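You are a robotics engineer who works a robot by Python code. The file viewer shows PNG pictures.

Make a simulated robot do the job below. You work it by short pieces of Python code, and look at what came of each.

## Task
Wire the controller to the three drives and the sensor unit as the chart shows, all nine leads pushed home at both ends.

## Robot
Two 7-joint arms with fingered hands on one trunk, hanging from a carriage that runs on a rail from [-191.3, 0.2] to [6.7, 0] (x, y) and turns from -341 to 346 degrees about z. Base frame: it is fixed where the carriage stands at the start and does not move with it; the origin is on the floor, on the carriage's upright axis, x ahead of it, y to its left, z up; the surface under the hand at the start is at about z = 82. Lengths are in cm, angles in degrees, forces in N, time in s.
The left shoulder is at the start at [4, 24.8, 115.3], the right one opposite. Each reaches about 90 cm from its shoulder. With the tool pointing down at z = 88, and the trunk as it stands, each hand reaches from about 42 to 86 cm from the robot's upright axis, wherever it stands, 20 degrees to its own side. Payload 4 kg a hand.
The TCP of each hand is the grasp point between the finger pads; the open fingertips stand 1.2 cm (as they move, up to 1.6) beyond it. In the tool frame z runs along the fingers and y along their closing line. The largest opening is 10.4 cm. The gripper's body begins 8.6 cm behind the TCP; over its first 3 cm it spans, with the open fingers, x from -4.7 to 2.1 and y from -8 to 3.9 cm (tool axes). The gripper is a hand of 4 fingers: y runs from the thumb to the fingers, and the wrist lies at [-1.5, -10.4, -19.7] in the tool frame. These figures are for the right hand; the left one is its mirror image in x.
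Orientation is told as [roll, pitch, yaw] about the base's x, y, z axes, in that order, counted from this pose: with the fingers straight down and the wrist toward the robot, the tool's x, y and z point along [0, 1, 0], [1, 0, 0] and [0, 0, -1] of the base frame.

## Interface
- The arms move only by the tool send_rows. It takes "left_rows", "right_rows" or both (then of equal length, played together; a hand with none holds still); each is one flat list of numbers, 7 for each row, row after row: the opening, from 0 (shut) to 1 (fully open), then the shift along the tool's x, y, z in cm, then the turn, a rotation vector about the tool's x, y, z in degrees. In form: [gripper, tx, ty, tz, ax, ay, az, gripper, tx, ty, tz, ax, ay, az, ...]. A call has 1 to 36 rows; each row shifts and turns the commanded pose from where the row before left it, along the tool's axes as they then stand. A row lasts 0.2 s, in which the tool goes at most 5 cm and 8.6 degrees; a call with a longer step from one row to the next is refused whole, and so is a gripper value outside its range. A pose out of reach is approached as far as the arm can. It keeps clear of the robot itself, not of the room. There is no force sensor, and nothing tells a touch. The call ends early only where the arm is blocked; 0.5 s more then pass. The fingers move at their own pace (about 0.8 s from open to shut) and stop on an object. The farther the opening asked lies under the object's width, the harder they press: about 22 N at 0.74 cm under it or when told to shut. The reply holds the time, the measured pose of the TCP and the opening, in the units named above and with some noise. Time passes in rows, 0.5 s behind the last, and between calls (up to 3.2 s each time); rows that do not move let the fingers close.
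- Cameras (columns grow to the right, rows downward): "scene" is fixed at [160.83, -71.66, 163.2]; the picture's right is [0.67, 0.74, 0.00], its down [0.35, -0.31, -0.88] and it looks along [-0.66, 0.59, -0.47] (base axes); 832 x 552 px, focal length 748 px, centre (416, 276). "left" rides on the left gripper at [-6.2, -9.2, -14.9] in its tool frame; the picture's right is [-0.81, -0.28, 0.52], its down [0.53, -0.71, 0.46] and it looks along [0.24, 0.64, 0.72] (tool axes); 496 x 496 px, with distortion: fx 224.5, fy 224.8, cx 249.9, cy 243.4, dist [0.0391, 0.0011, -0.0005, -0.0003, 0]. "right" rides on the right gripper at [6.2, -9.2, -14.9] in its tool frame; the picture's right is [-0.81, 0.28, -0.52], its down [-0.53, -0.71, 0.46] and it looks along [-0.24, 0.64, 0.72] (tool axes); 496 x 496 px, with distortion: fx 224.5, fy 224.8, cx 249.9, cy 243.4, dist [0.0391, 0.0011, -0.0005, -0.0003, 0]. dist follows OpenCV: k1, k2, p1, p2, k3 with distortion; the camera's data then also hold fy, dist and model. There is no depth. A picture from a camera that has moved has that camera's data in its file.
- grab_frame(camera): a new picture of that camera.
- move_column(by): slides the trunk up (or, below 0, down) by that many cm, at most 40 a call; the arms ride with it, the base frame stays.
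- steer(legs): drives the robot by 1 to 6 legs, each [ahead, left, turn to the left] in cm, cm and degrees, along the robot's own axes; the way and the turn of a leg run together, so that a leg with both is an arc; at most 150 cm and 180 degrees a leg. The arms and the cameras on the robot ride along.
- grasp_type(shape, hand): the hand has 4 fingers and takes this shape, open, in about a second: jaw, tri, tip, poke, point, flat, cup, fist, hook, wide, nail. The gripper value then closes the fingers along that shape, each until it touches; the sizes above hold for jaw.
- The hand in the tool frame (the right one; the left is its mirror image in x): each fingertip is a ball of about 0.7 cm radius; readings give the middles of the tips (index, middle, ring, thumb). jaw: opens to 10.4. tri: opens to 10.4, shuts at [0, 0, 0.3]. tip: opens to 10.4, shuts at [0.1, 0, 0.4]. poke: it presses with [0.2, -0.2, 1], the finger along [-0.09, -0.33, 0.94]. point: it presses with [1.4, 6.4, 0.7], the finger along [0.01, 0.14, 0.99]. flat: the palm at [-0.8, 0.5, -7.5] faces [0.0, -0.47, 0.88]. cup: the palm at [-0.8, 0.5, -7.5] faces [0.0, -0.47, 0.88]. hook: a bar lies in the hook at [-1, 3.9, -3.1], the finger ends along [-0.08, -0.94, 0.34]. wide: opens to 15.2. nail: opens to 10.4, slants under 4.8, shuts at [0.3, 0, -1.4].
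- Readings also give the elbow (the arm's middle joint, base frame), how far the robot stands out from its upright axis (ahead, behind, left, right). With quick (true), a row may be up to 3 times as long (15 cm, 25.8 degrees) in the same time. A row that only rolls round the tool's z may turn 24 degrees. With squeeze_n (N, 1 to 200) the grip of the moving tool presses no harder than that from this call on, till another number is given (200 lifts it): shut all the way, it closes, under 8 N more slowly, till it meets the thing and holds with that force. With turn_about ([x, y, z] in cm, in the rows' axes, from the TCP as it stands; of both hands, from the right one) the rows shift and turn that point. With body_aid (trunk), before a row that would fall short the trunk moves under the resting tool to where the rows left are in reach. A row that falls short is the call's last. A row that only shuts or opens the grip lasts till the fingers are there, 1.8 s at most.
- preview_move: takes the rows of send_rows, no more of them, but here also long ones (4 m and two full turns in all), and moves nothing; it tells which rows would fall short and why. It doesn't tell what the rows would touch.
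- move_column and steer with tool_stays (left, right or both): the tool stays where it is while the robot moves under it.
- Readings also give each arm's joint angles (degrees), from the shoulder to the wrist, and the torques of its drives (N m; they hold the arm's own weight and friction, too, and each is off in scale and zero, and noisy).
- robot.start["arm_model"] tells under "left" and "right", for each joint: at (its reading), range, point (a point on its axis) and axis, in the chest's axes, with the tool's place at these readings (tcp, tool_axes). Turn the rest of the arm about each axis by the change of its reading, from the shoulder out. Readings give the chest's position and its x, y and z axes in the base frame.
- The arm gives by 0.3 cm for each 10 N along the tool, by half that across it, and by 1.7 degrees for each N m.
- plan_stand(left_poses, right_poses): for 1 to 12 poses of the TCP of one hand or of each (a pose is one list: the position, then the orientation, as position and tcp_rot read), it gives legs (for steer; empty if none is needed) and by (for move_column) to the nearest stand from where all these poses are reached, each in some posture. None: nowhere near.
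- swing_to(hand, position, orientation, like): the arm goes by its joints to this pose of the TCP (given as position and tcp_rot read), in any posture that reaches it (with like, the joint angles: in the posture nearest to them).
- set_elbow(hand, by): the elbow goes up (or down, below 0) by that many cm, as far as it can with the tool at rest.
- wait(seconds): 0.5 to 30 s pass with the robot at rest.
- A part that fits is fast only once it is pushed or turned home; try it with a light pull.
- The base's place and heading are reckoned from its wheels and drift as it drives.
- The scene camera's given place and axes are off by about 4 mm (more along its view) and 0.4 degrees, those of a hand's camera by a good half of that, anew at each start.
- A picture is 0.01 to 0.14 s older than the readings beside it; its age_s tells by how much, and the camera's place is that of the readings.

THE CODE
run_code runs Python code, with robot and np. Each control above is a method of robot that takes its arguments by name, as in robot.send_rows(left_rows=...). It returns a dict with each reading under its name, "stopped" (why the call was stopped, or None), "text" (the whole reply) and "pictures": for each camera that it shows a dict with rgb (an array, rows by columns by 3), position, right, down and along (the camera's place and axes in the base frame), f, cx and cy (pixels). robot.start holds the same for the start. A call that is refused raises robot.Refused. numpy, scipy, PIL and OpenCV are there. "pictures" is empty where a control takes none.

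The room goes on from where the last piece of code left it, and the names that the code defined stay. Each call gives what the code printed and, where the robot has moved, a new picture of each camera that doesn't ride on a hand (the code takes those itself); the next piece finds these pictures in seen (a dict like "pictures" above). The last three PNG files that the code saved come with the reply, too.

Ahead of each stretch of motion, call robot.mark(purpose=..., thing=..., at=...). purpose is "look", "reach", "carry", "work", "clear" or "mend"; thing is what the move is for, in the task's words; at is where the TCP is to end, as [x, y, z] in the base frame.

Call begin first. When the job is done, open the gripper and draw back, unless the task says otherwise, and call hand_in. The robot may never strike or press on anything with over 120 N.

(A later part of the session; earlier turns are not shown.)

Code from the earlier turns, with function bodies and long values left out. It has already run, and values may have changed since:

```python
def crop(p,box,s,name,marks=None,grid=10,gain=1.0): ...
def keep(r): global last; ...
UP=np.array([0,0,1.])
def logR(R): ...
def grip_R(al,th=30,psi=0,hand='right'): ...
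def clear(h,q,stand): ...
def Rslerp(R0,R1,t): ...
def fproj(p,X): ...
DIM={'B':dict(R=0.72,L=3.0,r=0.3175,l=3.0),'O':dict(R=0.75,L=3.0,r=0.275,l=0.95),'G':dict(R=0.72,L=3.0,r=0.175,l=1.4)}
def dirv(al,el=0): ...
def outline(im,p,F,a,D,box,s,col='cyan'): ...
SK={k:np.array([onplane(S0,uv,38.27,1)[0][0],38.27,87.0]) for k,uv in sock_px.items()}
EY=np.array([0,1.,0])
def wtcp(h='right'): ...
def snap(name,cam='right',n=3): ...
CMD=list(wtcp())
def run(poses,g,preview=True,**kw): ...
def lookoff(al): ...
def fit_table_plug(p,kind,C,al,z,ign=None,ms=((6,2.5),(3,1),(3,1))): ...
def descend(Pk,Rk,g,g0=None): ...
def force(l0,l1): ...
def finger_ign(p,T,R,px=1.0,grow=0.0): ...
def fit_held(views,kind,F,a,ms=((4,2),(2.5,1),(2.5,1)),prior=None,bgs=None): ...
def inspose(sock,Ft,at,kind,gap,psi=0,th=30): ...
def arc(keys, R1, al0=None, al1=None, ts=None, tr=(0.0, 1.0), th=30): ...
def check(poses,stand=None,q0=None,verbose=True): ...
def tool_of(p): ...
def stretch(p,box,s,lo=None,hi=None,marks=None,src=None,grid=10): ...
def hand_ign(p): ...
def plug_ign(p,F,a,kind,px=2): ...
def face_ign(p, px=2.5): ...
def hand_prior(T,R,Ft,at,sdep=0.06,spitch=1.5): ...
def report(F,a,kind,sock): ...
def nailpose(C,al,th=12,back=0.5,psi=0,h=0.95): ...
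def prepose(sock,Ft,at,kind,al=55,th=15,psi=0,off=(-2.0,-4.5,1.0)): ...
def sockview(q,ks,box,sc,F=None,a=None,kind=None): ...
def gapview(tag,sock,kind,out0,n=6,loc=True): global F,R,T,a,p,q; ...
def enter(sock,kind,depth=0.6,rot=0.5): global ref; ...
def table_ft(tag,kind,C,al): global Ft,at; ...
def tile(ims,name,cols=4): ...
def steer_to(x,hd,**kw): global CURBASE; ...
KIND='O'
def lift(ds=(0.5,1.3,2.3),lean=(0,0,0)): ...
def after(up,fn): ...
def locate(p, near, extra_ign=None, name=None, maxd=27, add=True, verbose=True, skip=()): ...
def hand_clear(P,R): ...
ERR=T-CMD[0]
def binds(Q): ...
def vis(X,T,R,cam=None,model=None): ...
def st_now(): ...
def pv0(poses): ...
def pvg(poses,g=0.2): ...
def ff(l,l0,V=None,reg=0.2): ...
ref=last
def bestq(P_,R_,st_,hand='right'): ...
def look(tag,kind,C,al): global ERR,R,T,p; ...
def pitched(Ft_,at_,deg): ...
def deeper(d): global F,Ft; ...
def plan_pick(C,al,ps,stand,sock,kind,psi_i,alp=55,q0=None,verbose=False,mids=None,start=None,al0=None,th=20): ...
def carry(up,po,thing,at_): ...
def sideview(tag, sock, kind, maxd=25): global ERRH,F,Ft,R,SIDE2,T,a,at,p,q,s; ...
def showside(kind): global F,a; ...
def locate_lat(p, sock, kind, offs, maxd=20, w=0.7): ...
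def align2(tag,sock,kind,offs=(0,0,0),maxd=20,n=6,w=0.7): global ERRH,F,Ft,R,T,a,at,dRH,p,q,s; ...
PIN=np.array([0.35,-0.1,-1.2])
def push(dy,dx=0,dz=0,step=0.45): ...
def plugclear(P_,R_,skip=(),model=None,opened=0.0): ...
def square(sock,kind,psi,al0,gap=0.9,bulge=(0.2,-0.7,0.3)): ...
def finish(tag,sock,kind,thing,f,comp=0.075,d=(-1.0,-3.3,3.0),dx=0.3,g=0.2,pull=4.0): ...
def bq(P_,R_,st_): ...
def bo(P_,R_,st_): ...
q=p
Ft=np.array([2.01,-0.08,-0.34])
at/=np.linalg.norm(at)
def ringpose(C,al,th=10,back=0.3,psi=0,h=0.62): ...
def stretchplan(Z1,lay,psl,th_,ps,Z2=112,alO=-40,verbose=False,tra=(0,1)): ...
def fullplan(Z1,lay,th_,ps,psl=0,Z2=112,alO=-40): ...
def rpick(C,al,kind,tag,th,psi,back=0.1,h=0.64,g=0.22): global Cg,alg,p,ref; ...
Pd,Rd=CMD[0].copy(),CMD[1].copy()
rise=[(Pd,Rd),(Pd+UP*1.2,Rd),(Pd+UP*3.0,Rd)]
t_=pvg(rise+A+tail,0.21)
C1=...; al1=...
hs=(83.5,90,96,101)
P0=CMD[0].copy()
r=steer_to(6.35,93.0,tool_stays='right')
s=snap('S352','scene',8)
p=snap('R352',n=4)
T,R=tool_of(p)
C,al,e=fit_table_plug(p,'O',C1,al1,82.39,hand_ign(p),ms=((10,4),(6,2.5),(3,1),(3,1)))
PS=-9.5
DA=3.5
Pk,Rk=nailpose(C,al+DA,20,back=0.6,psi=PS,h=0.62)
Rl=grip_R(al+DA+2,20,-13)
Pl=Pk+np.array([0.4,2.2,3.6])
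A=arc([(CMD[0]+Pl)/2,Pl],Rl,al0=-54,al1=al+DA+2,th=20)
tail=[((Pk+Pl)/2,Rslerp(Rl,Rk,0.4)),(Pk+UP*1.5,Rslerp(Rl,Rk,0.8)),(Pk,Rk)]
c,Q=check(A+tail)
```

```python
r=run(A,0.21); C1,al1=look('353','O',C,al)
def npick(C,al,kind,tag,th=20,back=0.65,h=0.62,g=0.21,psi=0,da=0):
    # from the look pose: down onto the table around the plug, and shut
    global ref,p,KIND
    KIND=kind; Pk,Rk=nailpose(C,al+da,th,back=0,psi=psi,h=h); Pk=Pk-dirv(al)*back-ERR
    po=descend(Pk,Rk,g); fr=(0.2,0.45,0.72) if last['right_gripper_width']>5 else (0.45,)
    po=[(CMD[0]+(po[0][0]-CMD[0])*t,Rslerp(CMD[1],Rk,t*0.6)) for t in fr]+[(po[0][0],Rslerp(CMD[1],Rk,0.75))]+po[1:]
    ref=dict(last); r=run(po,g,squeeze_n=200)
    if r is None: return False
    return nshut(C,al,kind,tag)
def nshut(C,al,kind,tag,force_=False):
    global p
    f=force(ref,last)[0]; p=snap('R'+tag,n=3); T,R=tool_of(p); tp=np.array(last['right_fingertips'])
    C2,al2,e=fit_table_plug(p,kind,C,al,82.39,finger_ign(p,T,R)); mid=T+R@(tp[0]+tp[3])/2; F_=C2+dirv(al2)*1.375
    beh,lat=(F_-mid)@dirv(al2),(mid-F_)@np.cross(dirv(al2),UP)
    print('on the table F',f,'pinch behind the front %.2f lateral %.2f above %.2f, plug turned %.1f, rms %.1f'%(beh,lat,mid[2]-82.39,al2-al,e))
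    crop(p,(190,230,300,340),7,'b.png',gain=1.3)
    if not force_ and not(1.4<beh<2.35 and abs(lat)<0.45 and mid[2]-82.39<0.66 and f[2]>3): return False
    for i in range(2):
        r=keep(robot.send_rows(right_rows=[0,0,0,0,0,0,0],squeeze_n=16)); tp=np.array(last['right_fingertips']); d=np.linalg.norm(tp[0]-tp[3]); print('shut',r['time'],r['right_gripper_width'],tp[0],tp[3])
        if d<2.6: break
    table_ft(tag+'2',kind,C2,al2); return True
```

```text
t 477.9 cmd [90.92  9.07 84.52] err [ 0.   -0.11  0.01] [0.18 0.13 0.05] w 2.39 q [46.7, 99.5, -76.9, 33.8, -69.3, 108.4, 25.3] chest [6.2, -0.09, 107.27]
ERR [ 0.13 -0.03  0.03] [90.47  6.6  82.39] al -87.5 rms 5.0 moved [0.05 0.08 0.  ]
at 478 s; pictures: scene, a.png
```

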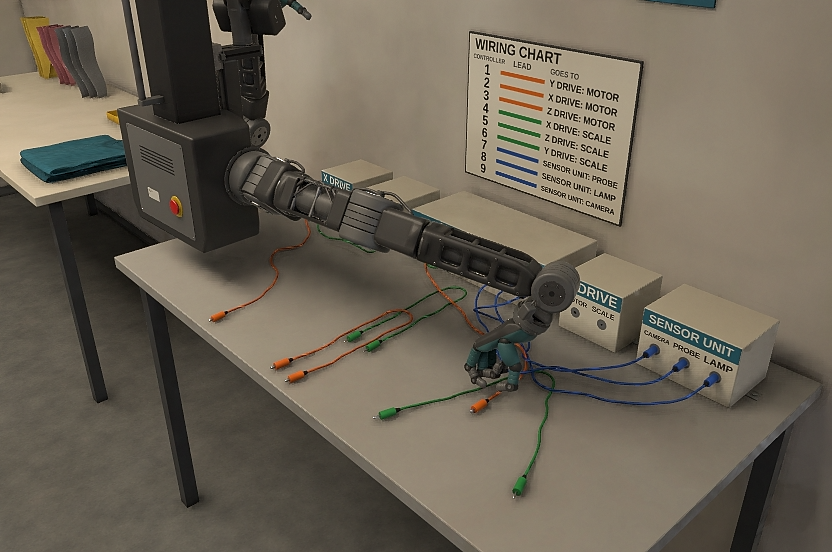

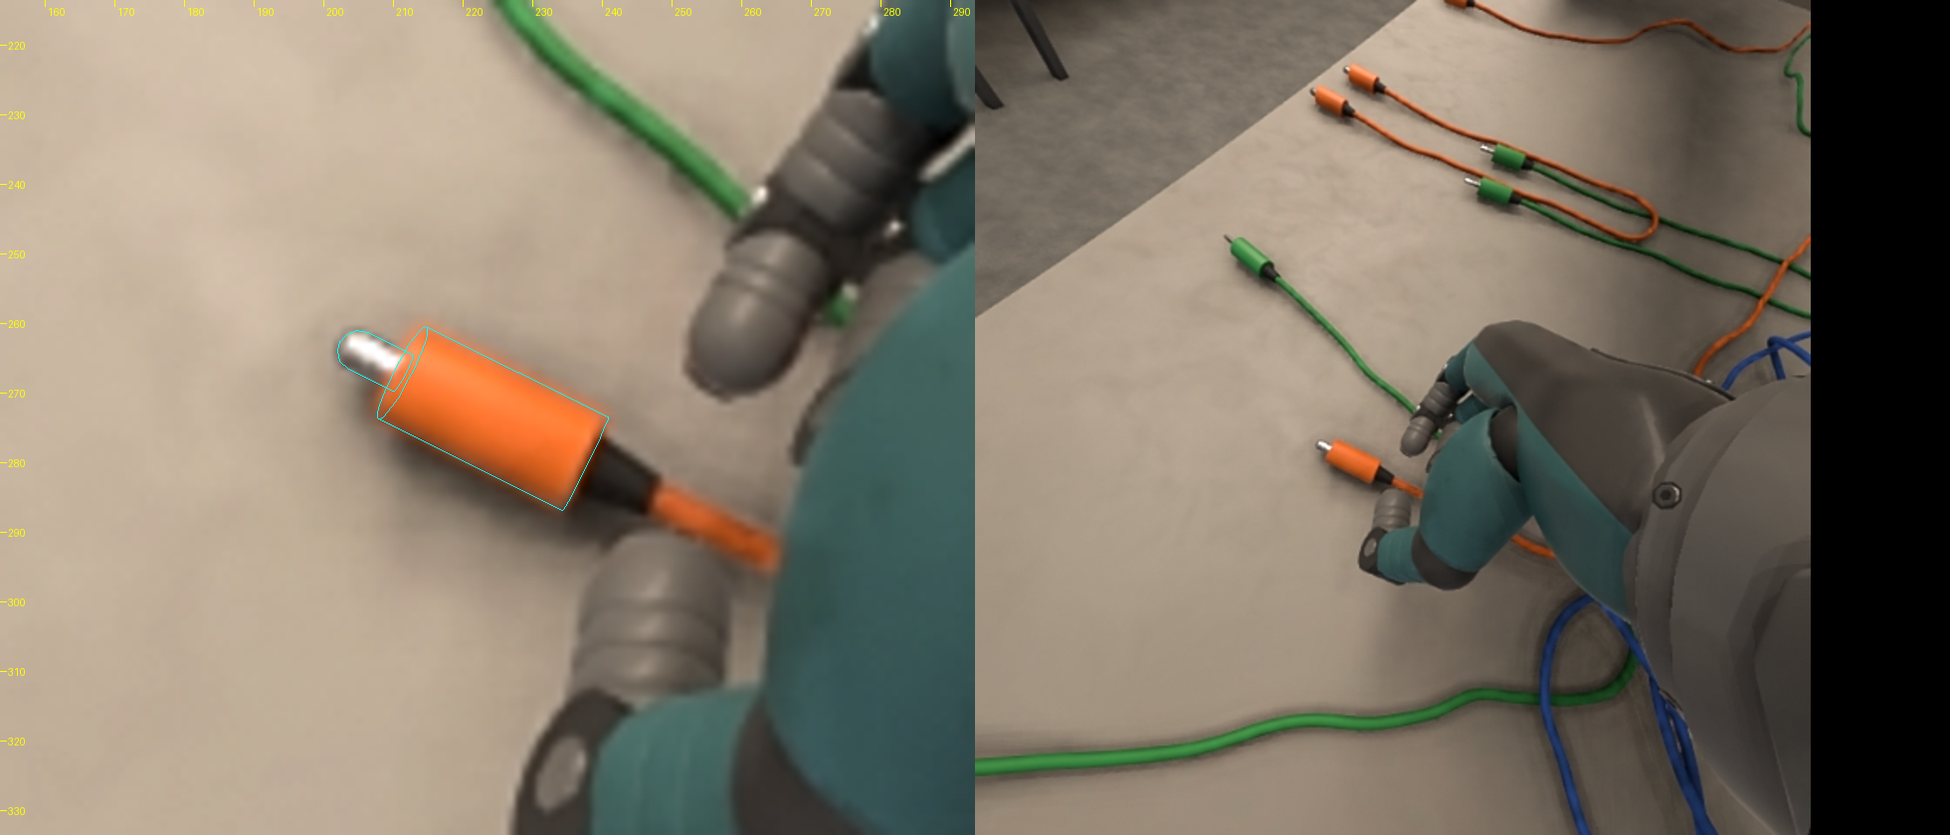

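```python
ok=npick(C1,al1,'O','354',back=0.6,psi=-9,h=0.66,da=3.0); print(ok)
Pk,Rk=CMD[0].copy(),CMD[1].copy(); up=lift(lean=(-0.3,0,0)); st=st_now()
Pp,Rp=prepose('Zm',Ft,at,'O',al=52,th=20,psi=0,off=(-2.0,-3.6,1.8))
po=after(up,lambda:arc([Pk+[-2.5,2,7],np.array([84,19,91.]),Pp],Rp,al0=al1,al1=52,tr=(0.0,1),th=20))
Pi,Ri=inspose('Zm',Ft,at,'O',0.8,0,20); I=[(Pp+(Pi-Pp)*t,Rslerp(Rp,Ri,t)) for t in (0.25,0.5,0.75,1)]+[(Pi+EY*3,Ri)]
c,Q=check(up+po+I); t_=pv0(up+po+I); print(binds(Q),t_,'vis',vis(Pp+Rp@(Ft+at*0.5),Pp,Rp),min(plugclear(*x_) for x_ in po+I)); print(Q[::3].round())
```

```text
t 479.3 cmd [90.47  6.99 80.92] err [ 0.13 -0.21  0.45] [ 0.15  0.52 -0.15] w 2.47 q [42.5, 92.3, -85.7, 20.2, -58.8, 110.1, 18.2] chest [6.33, 0.06, 107.16]
on the table F [-5.65  4.36 14.03] pinch behind the front 1.95 lateral -0.01 above 0.63, plug turned -0.7, rms 4.4
shut 480.8 1.36 [ 0.35  1.23 -1.6 ] [ 0.32 -1.01 -1.72]
on the table [ 1.88  0.28 -0.39] [0.94 0.03 0.34] 5.4
True
n 26 cost 990 margin 6 clear arm/hand/trunk [ 6.79 -0.02 22.04] other arm 42.7 end q [  20.  120.  -58.   92. -107.   35.  -74.]
j6@0:6 every row is in reach vis 0.7532983578924337 (3.98, '9', 4)
[[  42.   94.  -84.   24.  -59.  109.   20.]
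 [  17.  103.  -71.   37.  -48.  104.   19.]
 [   8.  119.  -67.   63.  -49.   94.    7.]
 [  12.  125.  -60.   79.  -64.   91.   -0.]
 [  17.  126.  -54.   90.  -79.   90.   -9.]
 [  19.  125.  -51.   97.  -92.   84.  -21.]
 [  19.  123.  -50.  102. -103.   73.  -33.]
 [  20.  123.  -54.  102. -110.   59.  -45.]
 [  20.  125.  -63.   96. -106.   30.  -72.]]
at 481 s; pictures: scene, b.png
```

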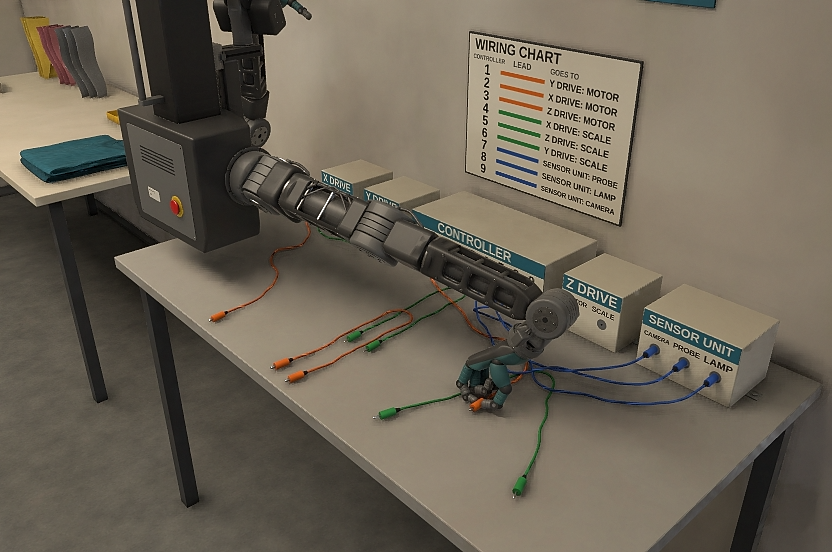

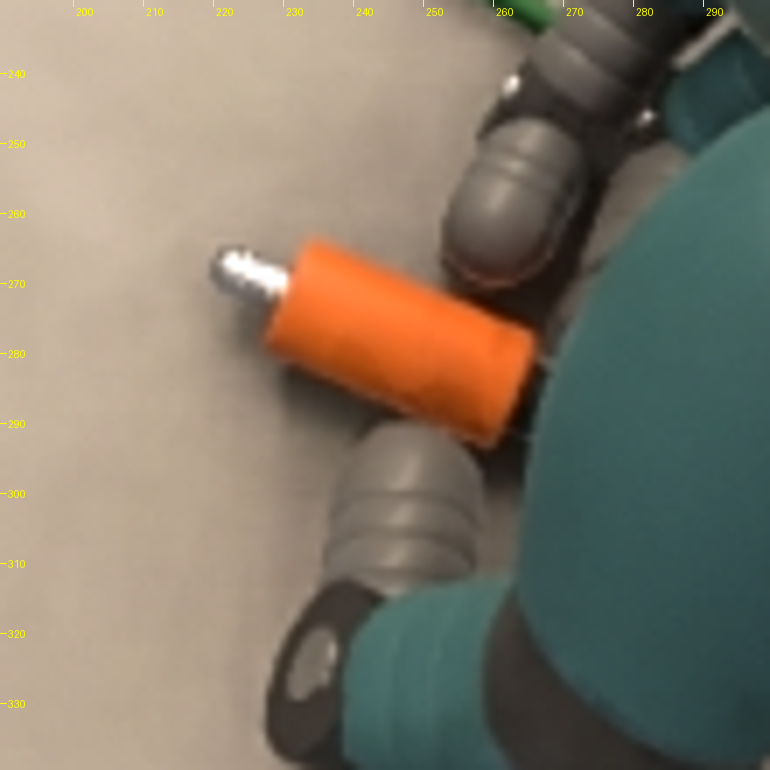

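```python
if carry(up,po,'third orange lead, plug to the Z drive MOTOR socket',[86.0,37,86]): sideview('355','Zm','O')
```

```text
t 482.0 cmd [90.17  6.99 83.22] err [ 0.16 -0.09 -0.08] [ 0.2   0.02 -0.04] w 0.96 q [43.2, 97.0, -82.3, 27.5, -61.5, 109.9, 21.6] chest [6.12, -0.12, 107.21]
[0.22, 1.23, -1.39] [0.19, -1.15, -1.49]
t 486.1 cmd [82.22 33.35 87.53] err [ 0.01 -0.2   0.04] [ 0.27 -0.08 -0.1 ] w 0.89 q [30.8, 117.7, -55.7, 101.8, -112.6, 73.6, -40.3] chest [6.13, -0.13, 107.25]
[0.32, 1.1, -1.4] [0.34, -1.18, -1.43]
no socket in view
was [ 1.88  0.28 -0.39] [0.94 0.03 0.34] hand only [ 1.93  0.07 -0.35] [0.94 0.12 0.33]
   -5 [ 1.86  0.14 -0.25] [0.91 0.15 0.38] 3.786 [556.5 306.8]
   0 [ 1.91  0.17 -0.19] [0.95 0.09 0.29] 3.809 [556.8 306.5]
   5 [ 1.91  0.2  -0.14] [0.96 0.06 0.26] 3.809 [556.9 306.6]
   10 [ 1.91  0.17 -0.19] [0.95 0.09 0.29] 3.816 [556.8 306.5]
T-CMD [0.02 0.06 0.08] took 0
at 486 s; pictures: scene, a.png
```

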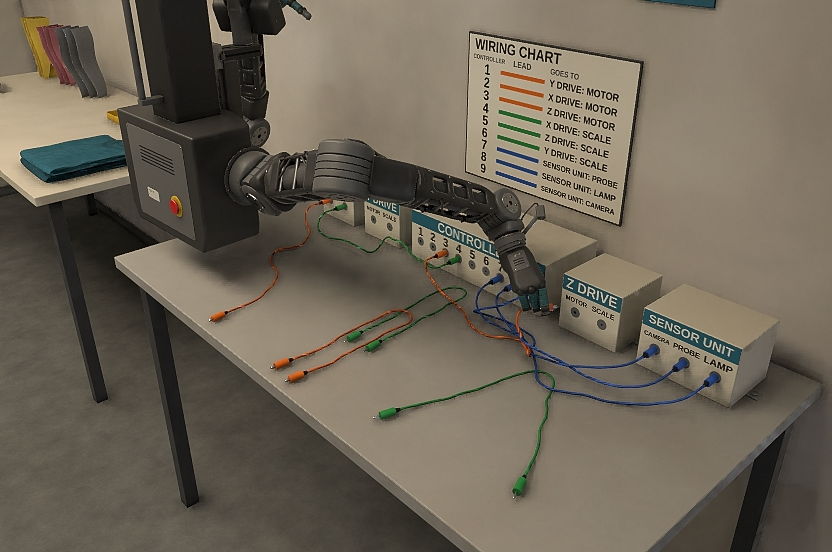

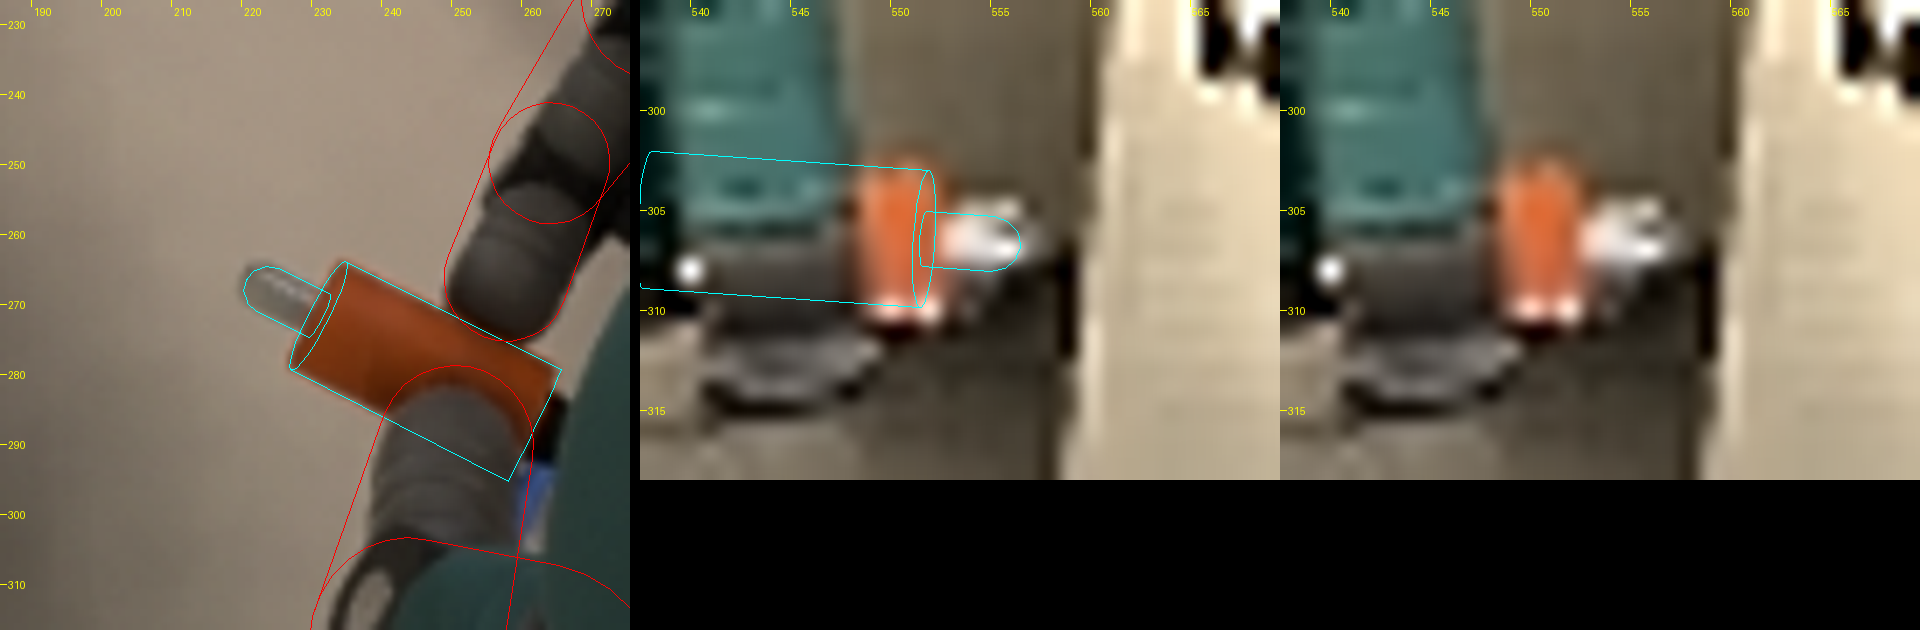

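```python
def pitchview(kind,F0,a0,degs=(-4,0,4),box=(212,255,272,300),n=10,tag='pv'):
    global p,s,q,T,R
    p=snap('R'+tag,n=n); s=snap('S'+tag,'scene',20); q=p; T,R=tool_of(p); fi=finger_ign(q,T,R,1.0,-0.05); ims=[]; out=[]; a0=np.array(a0)/np.linalg.norm(a0)
    for d_ in degs:
        F1,a1=pitched(np.array(F0),a0,d_)
        F,a,e=fit_held([(q,fi)],kind,T+R@F1,R@a1,ms=((3,1),(3,1)),prior=hand_prior(T,R,F1,a1,0.04,0.6)); out.append((R.T@(F-T),R.T@a)); print(d_,*out[-1],'%.3f'%e,fproj(s,F)[0].round(1),fproj(s,F+a*DIM[kind]['l'])[0].round(1))
        im=stretch(q,box,10); outline(im,q,F,a,DIM[kind],box,10); ims.append(im)
    ims.append(stretch(q,box,10)); tile(ims,'a.png',2); return out
o=pitchview('O',[1.91,0.13,-0.25],[0.94,0.10,0.33],tag='356')
```

```text
-4 [ 1.83  0.19 -0.16] [0.91 0.15 0.39] 3.408 [551.7 307. ] [556.5 307.4]
0 [ 1.88  0.17 -0.2 ] [0.94 0.11 0.33] 3.400 [551.9 306.7] [556.7 306.7]
4 [ 1.94  0.12 -0.26] [0.96 0.07 0.27] 3.437 [552.1 306.3] [556.8 305.9]
at 486 s; pictures: a.png
```

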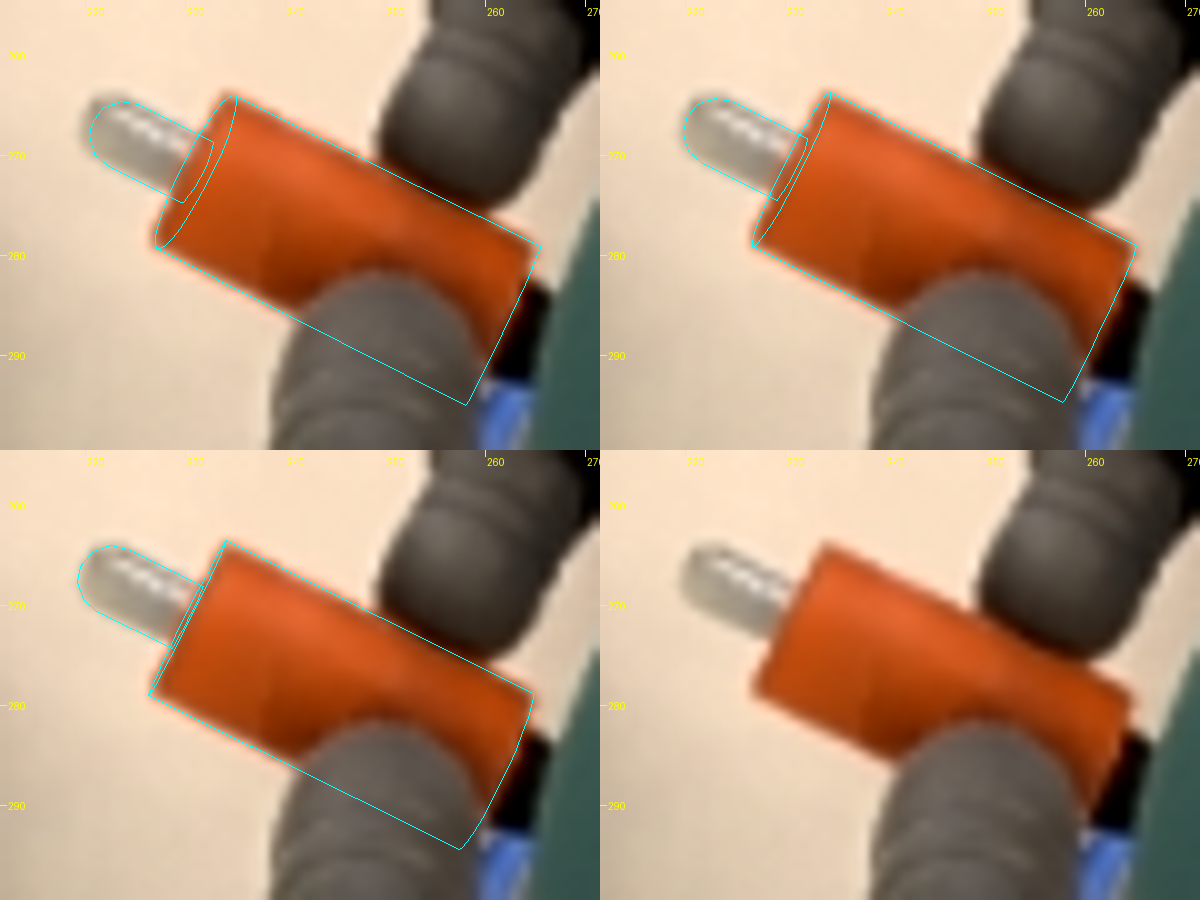

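```python
Ft=np.array([1.91,0.15,-0.22]); at=np.array([0.95,0.088,0.295]); at/=np.linalg.norm(at)
r=square('Zm','O',0,52)
if r is not None: d=align2('357','Zm','O',offs=(-0.1,0,0),w=0.3)
```

```text
n 7 cost 145 margin 25 clear arm/hand/trunk [ 7.13  2.9  23.04] other arm 42.7 end q [  32.  121.  -66.   94. -105.   35.  -85.]
tip before the face [3.3, 3.0, 2.8, 2.4, 1.8, 1.2, 0.9] fingers to seated plugs [4.31, 4.78, 5.18, 5.54, 5.9, 6.19, 6.33]
t 488.0 cmd [85.99 35.17 85.87] err [ 0.08 -0.26 -0.02] [ 0.17 -0.09 -0.3 ] w 0.89 q [34.3, 121.0, -67.8, 94.0, -105.5, 36.2, -85.7] chest [6.12, -0.13, 107.25]
[0.32, 1.1, -1.4] [0.34, -1.18, -1.43]
located on ['Zm', 'Zs', 'cam*'] dropped [] shift [ 0.06  0.21 -0.04 -0.    0.    0.06] sd [0.04 0.01 0.06] res [0.03 0.19 0.62]
along the sight: reading minus located -0.15
was [ 1.91  0.15 -0.22] [0.95 0.09 0.3 ]
now [ 1.95  0.06 -0.21] [0.95 0.05 0.3 ] 3.9 T-CMD [0.05 0.   0.04]
tip-socket [-0.1  -0.92 -0.05] yaw 2.3 pitch -0.2
at 488 s; pictures: scene, a.png
```

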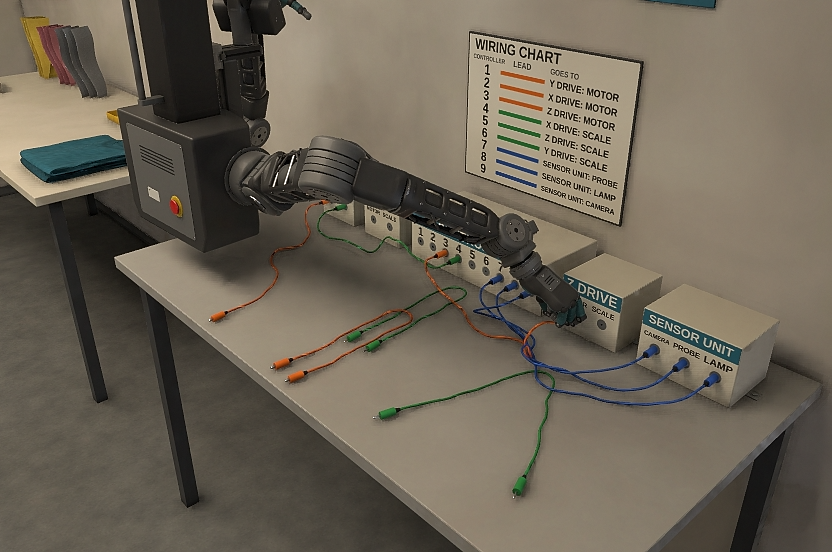

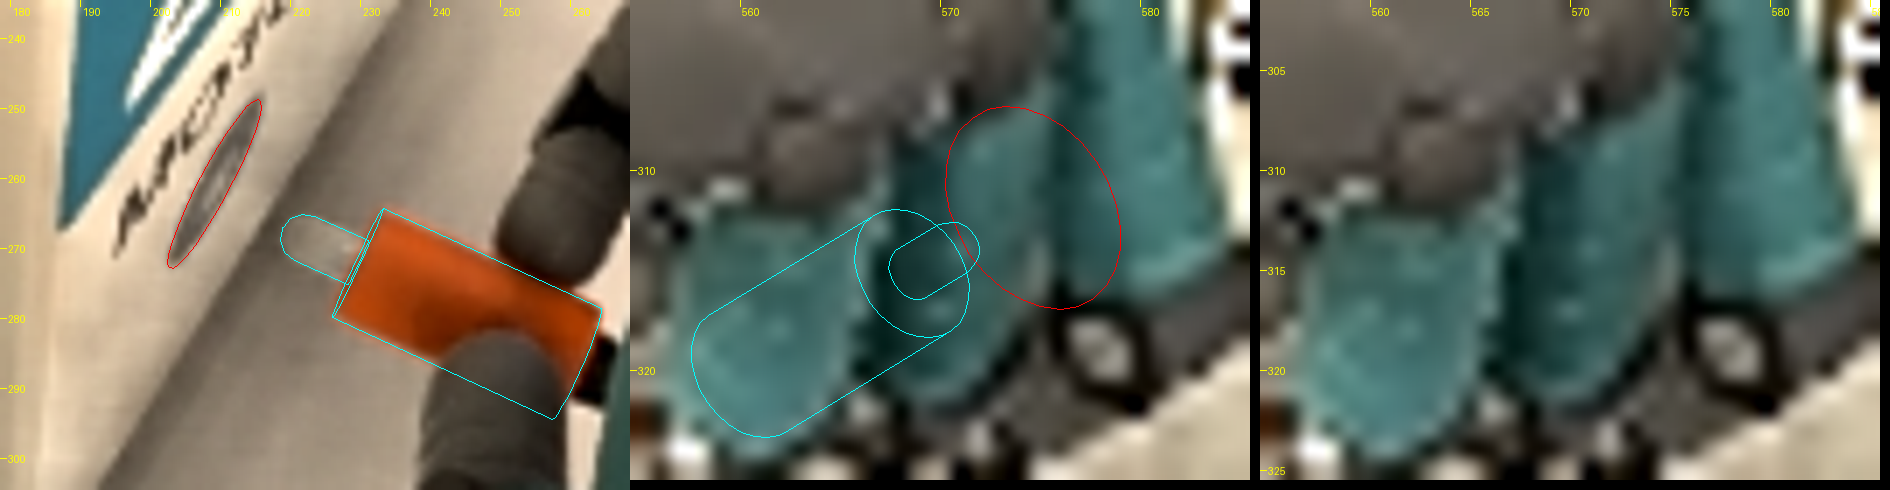

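```python
robot.mark(purpose='work',thing='third orange lead, push the plug into the Z drive MOTOR socket',at=[86.1,37.0,85.9])
f=enter('Zm','O',depth=0.5,rot=0.6); f=ff(last,ref,PIN,0.1)[0]; print(f)
x=gapview('358','Zm','O',0.6)
```

```text
t 489.2 cmd [86.03 36.59 85.92] err [ 0.15 -0.47  0.21] [-0.03 -0.09 -0.33] w 0.93 q [33.3, 119.0, -65.2, 92.5, -106.7, 39.0, -83.9] chest [6.25, -0.04, 107.29]
F [ 6.1  -2.61 -2.41] [[0.48, 1.18, -1.45], [-0.74, -0.22, -5.93], [-2.54, -0.38, -6.62], [0.26, -1.05, -1.47]]
[ 5.53 -3.24 -1.63]
located on ['Zm'] dropped ['Zs'] shift [-0.25 -0.43 -0.05 -0.   -0.    0.01] sd [0.06 0.01 0.1 ] res [0.01]
camera before the face 1.86 T-CMD [-0.06 -0.5   0.08] out, yaw, pitch [ 1.25 -0.63 -0.17]
at 490 s; pictures: scene, a.png
```

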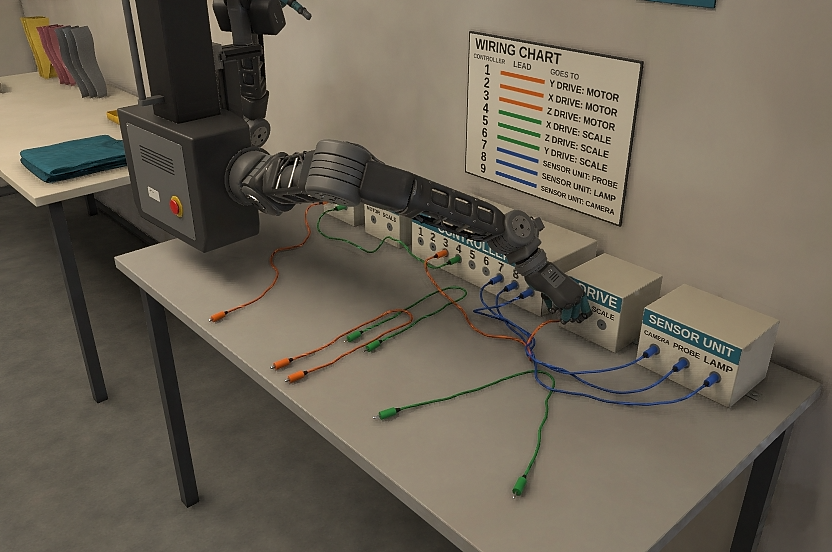

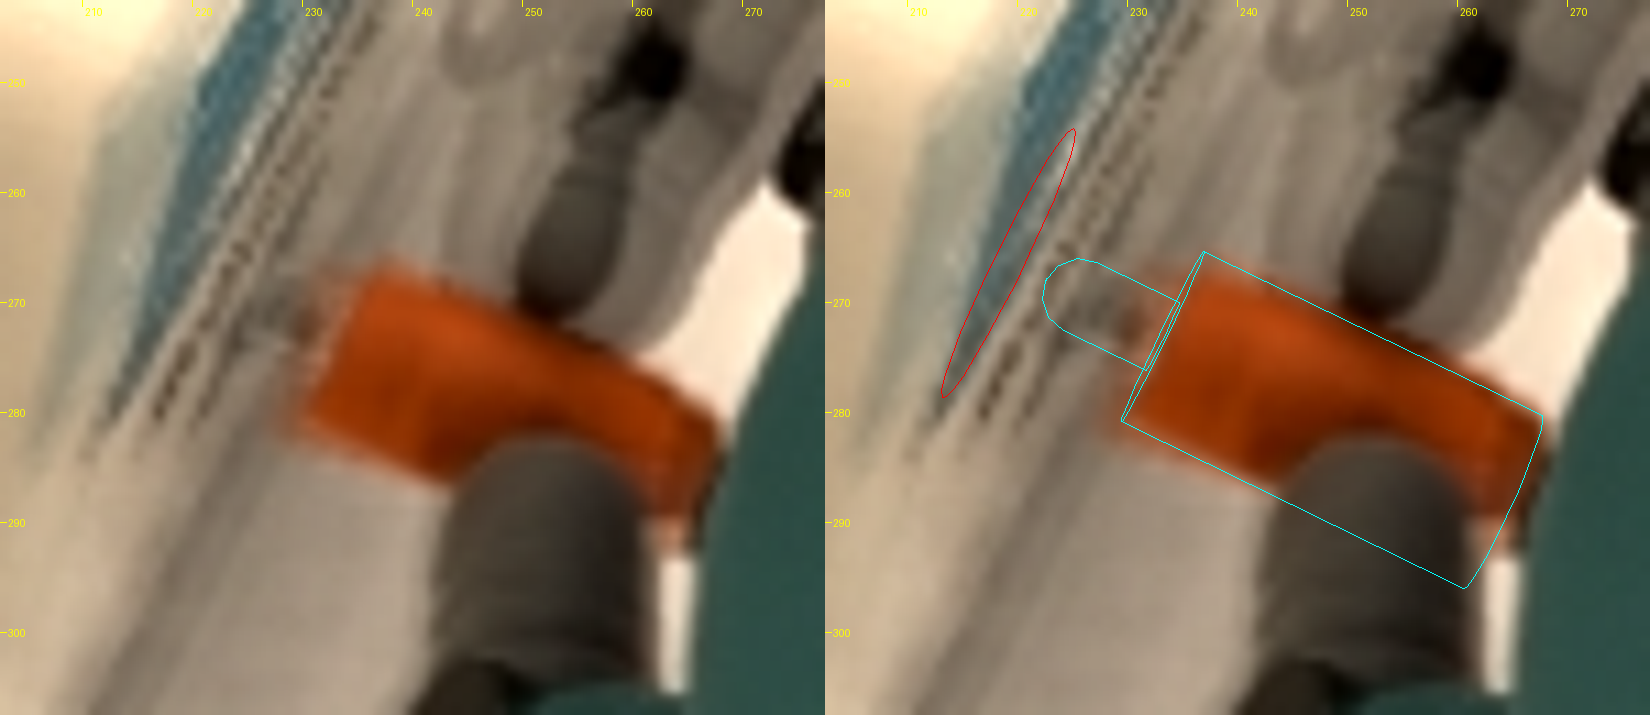

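```python
r=robot.grab_frame(camera='right'); print(r['text'][:900])
p=snap('R359',n=4); s=snap('S359','scene',8); T,R=tool_of(p); print(T-CMD[0],np.degrees(logR(R@CMD[1].T)))
tile([stretch(p,(190,225,300,325),9),stretch(s,(540,290,610,350),14,grid=10)],'a.png',2)
```

```text
taken
[-0.04  0.02  0.03] [ 0.08  0.05 -0.21]
at 490 s; pictures: a.png
```

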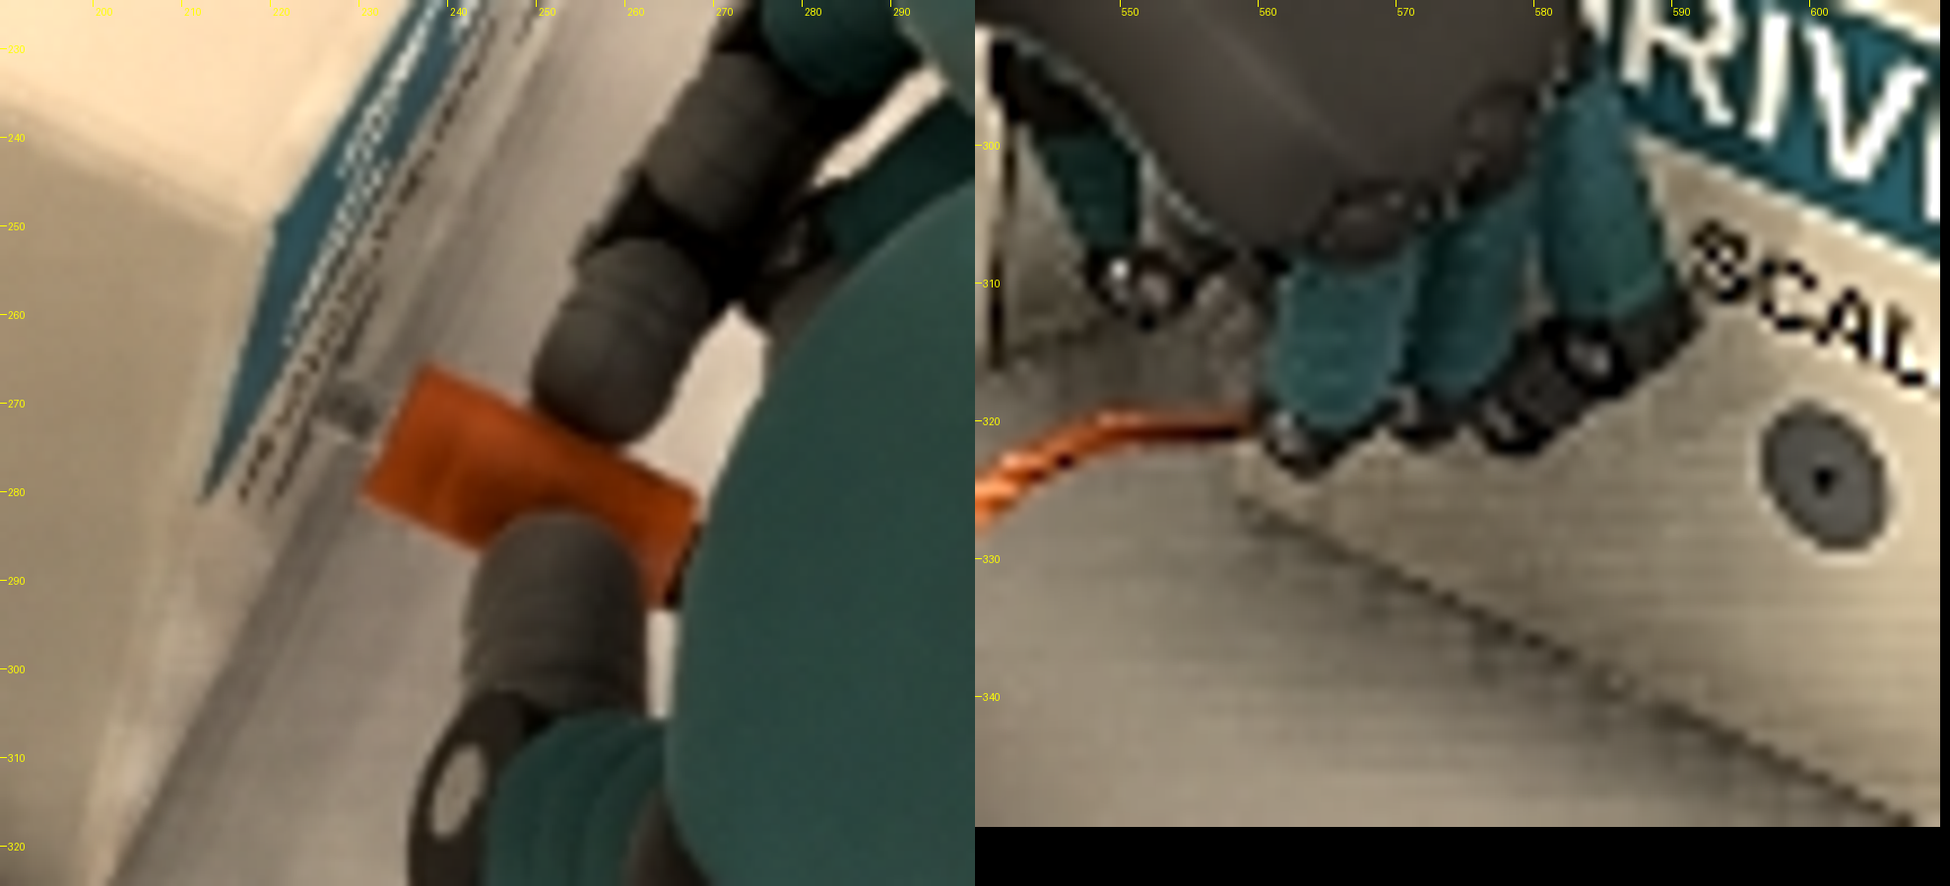

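```python
r=keep(robot.wait(seconds=0.5)); print(ff(last,ref,PIN,0.1)[0],last['right_fingertips'],wtcp()[0]-CMD[0])
p=snap('R360',n=12); T0,R0_=tool_of(p); Ft0=Ft-at*0.35
q=locate(p,'Zm',plug_ign(p,T0+R0_@Ft0,R0_@at,'O',2),None,maxd=20); T,R=tool_of(q); print('T-CMD',T-CMD[0],'camera before the face',SK['Zm'][1]-q['position'][1])
fi=finger_ign(q,T,R,1.0,-0.05); gi=face_ign(q,1.5); ig=lambda G: fi(G)|gi(G)
F,a,e=fit_held([(q,ig)],'O',T+R@Ft0,R@at,ms=((4,2),(3,1),(3,1)),prior=hand_prior(T,R,Ft0,at,0.02,0.5)); print(R.T@(F-T),R.T@a,e); report(F,a,'O','Zm')
box=(210,250,272,300); tile([stretch(q,box,15),sockview(q,['Zm'],box,15,F,a,'O')],'a.png',2)
```

```text
[ 0.61 -1.06 -0.09] [[0.27, 1.27, -1.32], [-0.74, -0.22, -5.93], [-2.54, -0.38, -6.62], [0.22, -1.19, -1.46]] [ 0.09 -0.17 -0.05]
located on ['Zs', 'cam*'] dropped [] shift [ 0.04  0.15 -0.04  0.    0.02  0.05] sd [0.08 0.03 0.08] res [0.03 0.28]
T-CMD [0.01 0.03 0.08] camera before the face 1.3727115007756794
[ 1.66  0.13 -0.29] [0.95 0.08 0.3 ] 3.185957252211898
tip-socket [0.08 0.23 0.04] yaw -1.0 pitch -0.2
at 490 s; pictures: scene, a.png
```

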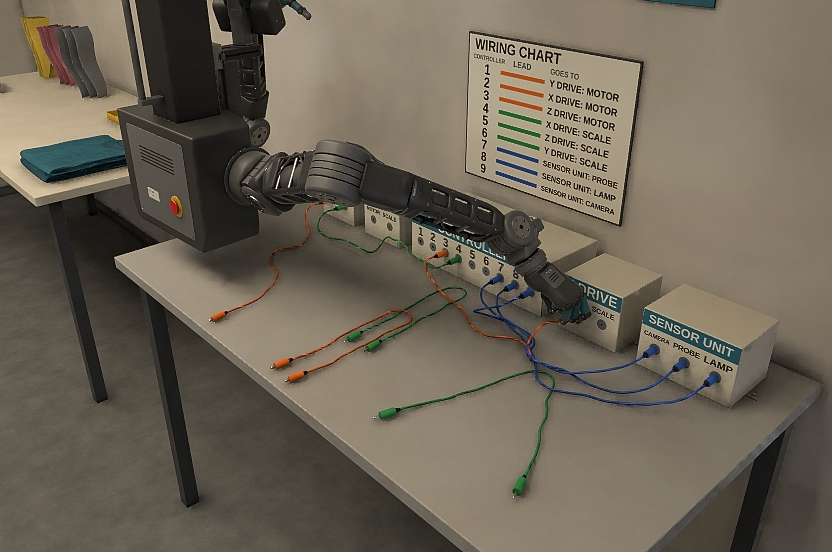

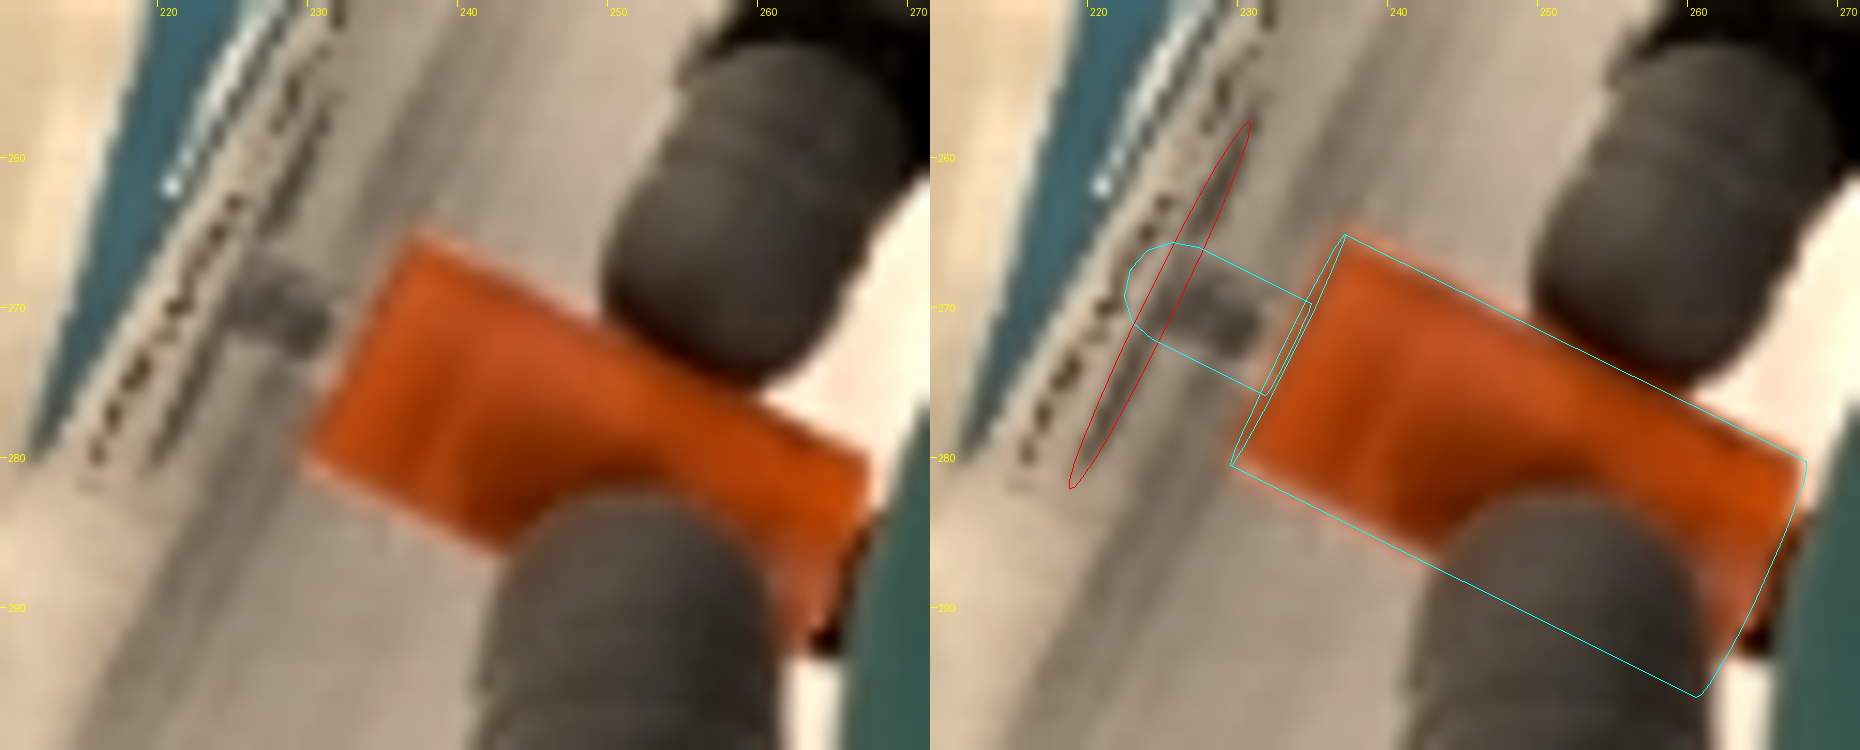

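```python
Ft,at=R.T@(F-T),R.T@a
f=push(1.2,-0.2,0.03,step=0.4); x=gapview('361','Zm','O',0.35)
```

```text
t 491.2 cmd [85.83 37.79 85.95] err [ 0.34 -0.81 -0.2 ] [-0.44 -0.02 -0.43] w 0.99 q [32.9, 117.6, -63.6, 91.6, -107.1, 40.4, -83.7] chest [6.25, -0.25, 107.23]
   F [  1.4 -10.3  -0.4] tips [0.41, 1.18, -1.32] [0.23, -1.07, -1.53]
camera before the face 0.77 T-CMD [ 0.24 -0.73 -0.09] out, yaw, pitch [ 0.47  2.2  -0.21]
at 491 s; pictures: scene, a.png
```

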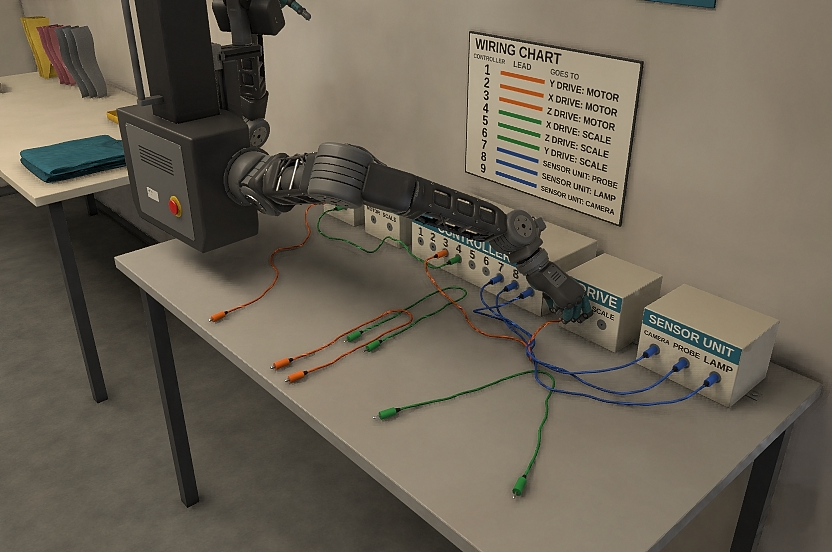

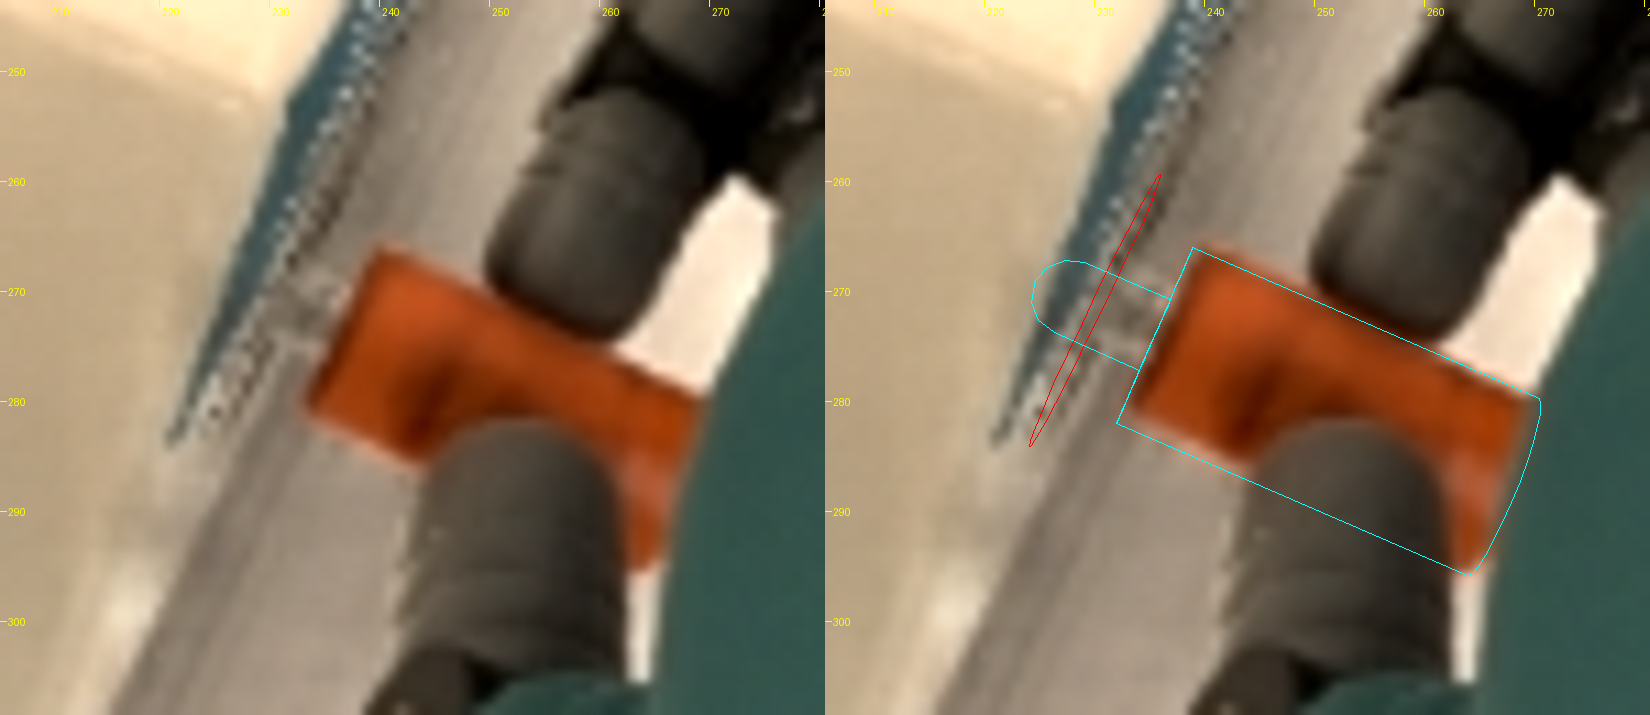

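```python
f=push(0.95,-0.15,0.05,step=0.4); x=gapview('362','Zm','O',0.1)
```

```text
t 492.3 cmd [85.68 38.74 86.  ] err [ 0.36 -1.27 -0.21] [-0.54 -0.03 -0.43] w 1.02 q [32.5, 116.6, -62.4, 91.0, -107.6, 41.4, -83.5] chest [6.21, -0.23, 107.25]
   F [ -0.1 -15.7   1. ] tips [0.41, 1.18, -1.32] [0.01, -1.11, -1.55]
camera before the face 0.20 T-CMD [ 0.35 -1.14 -0.17] out, yaw, pitch [ 0.18  0.96 -1.71]
at 492 s; pictures: scene, a.png
```

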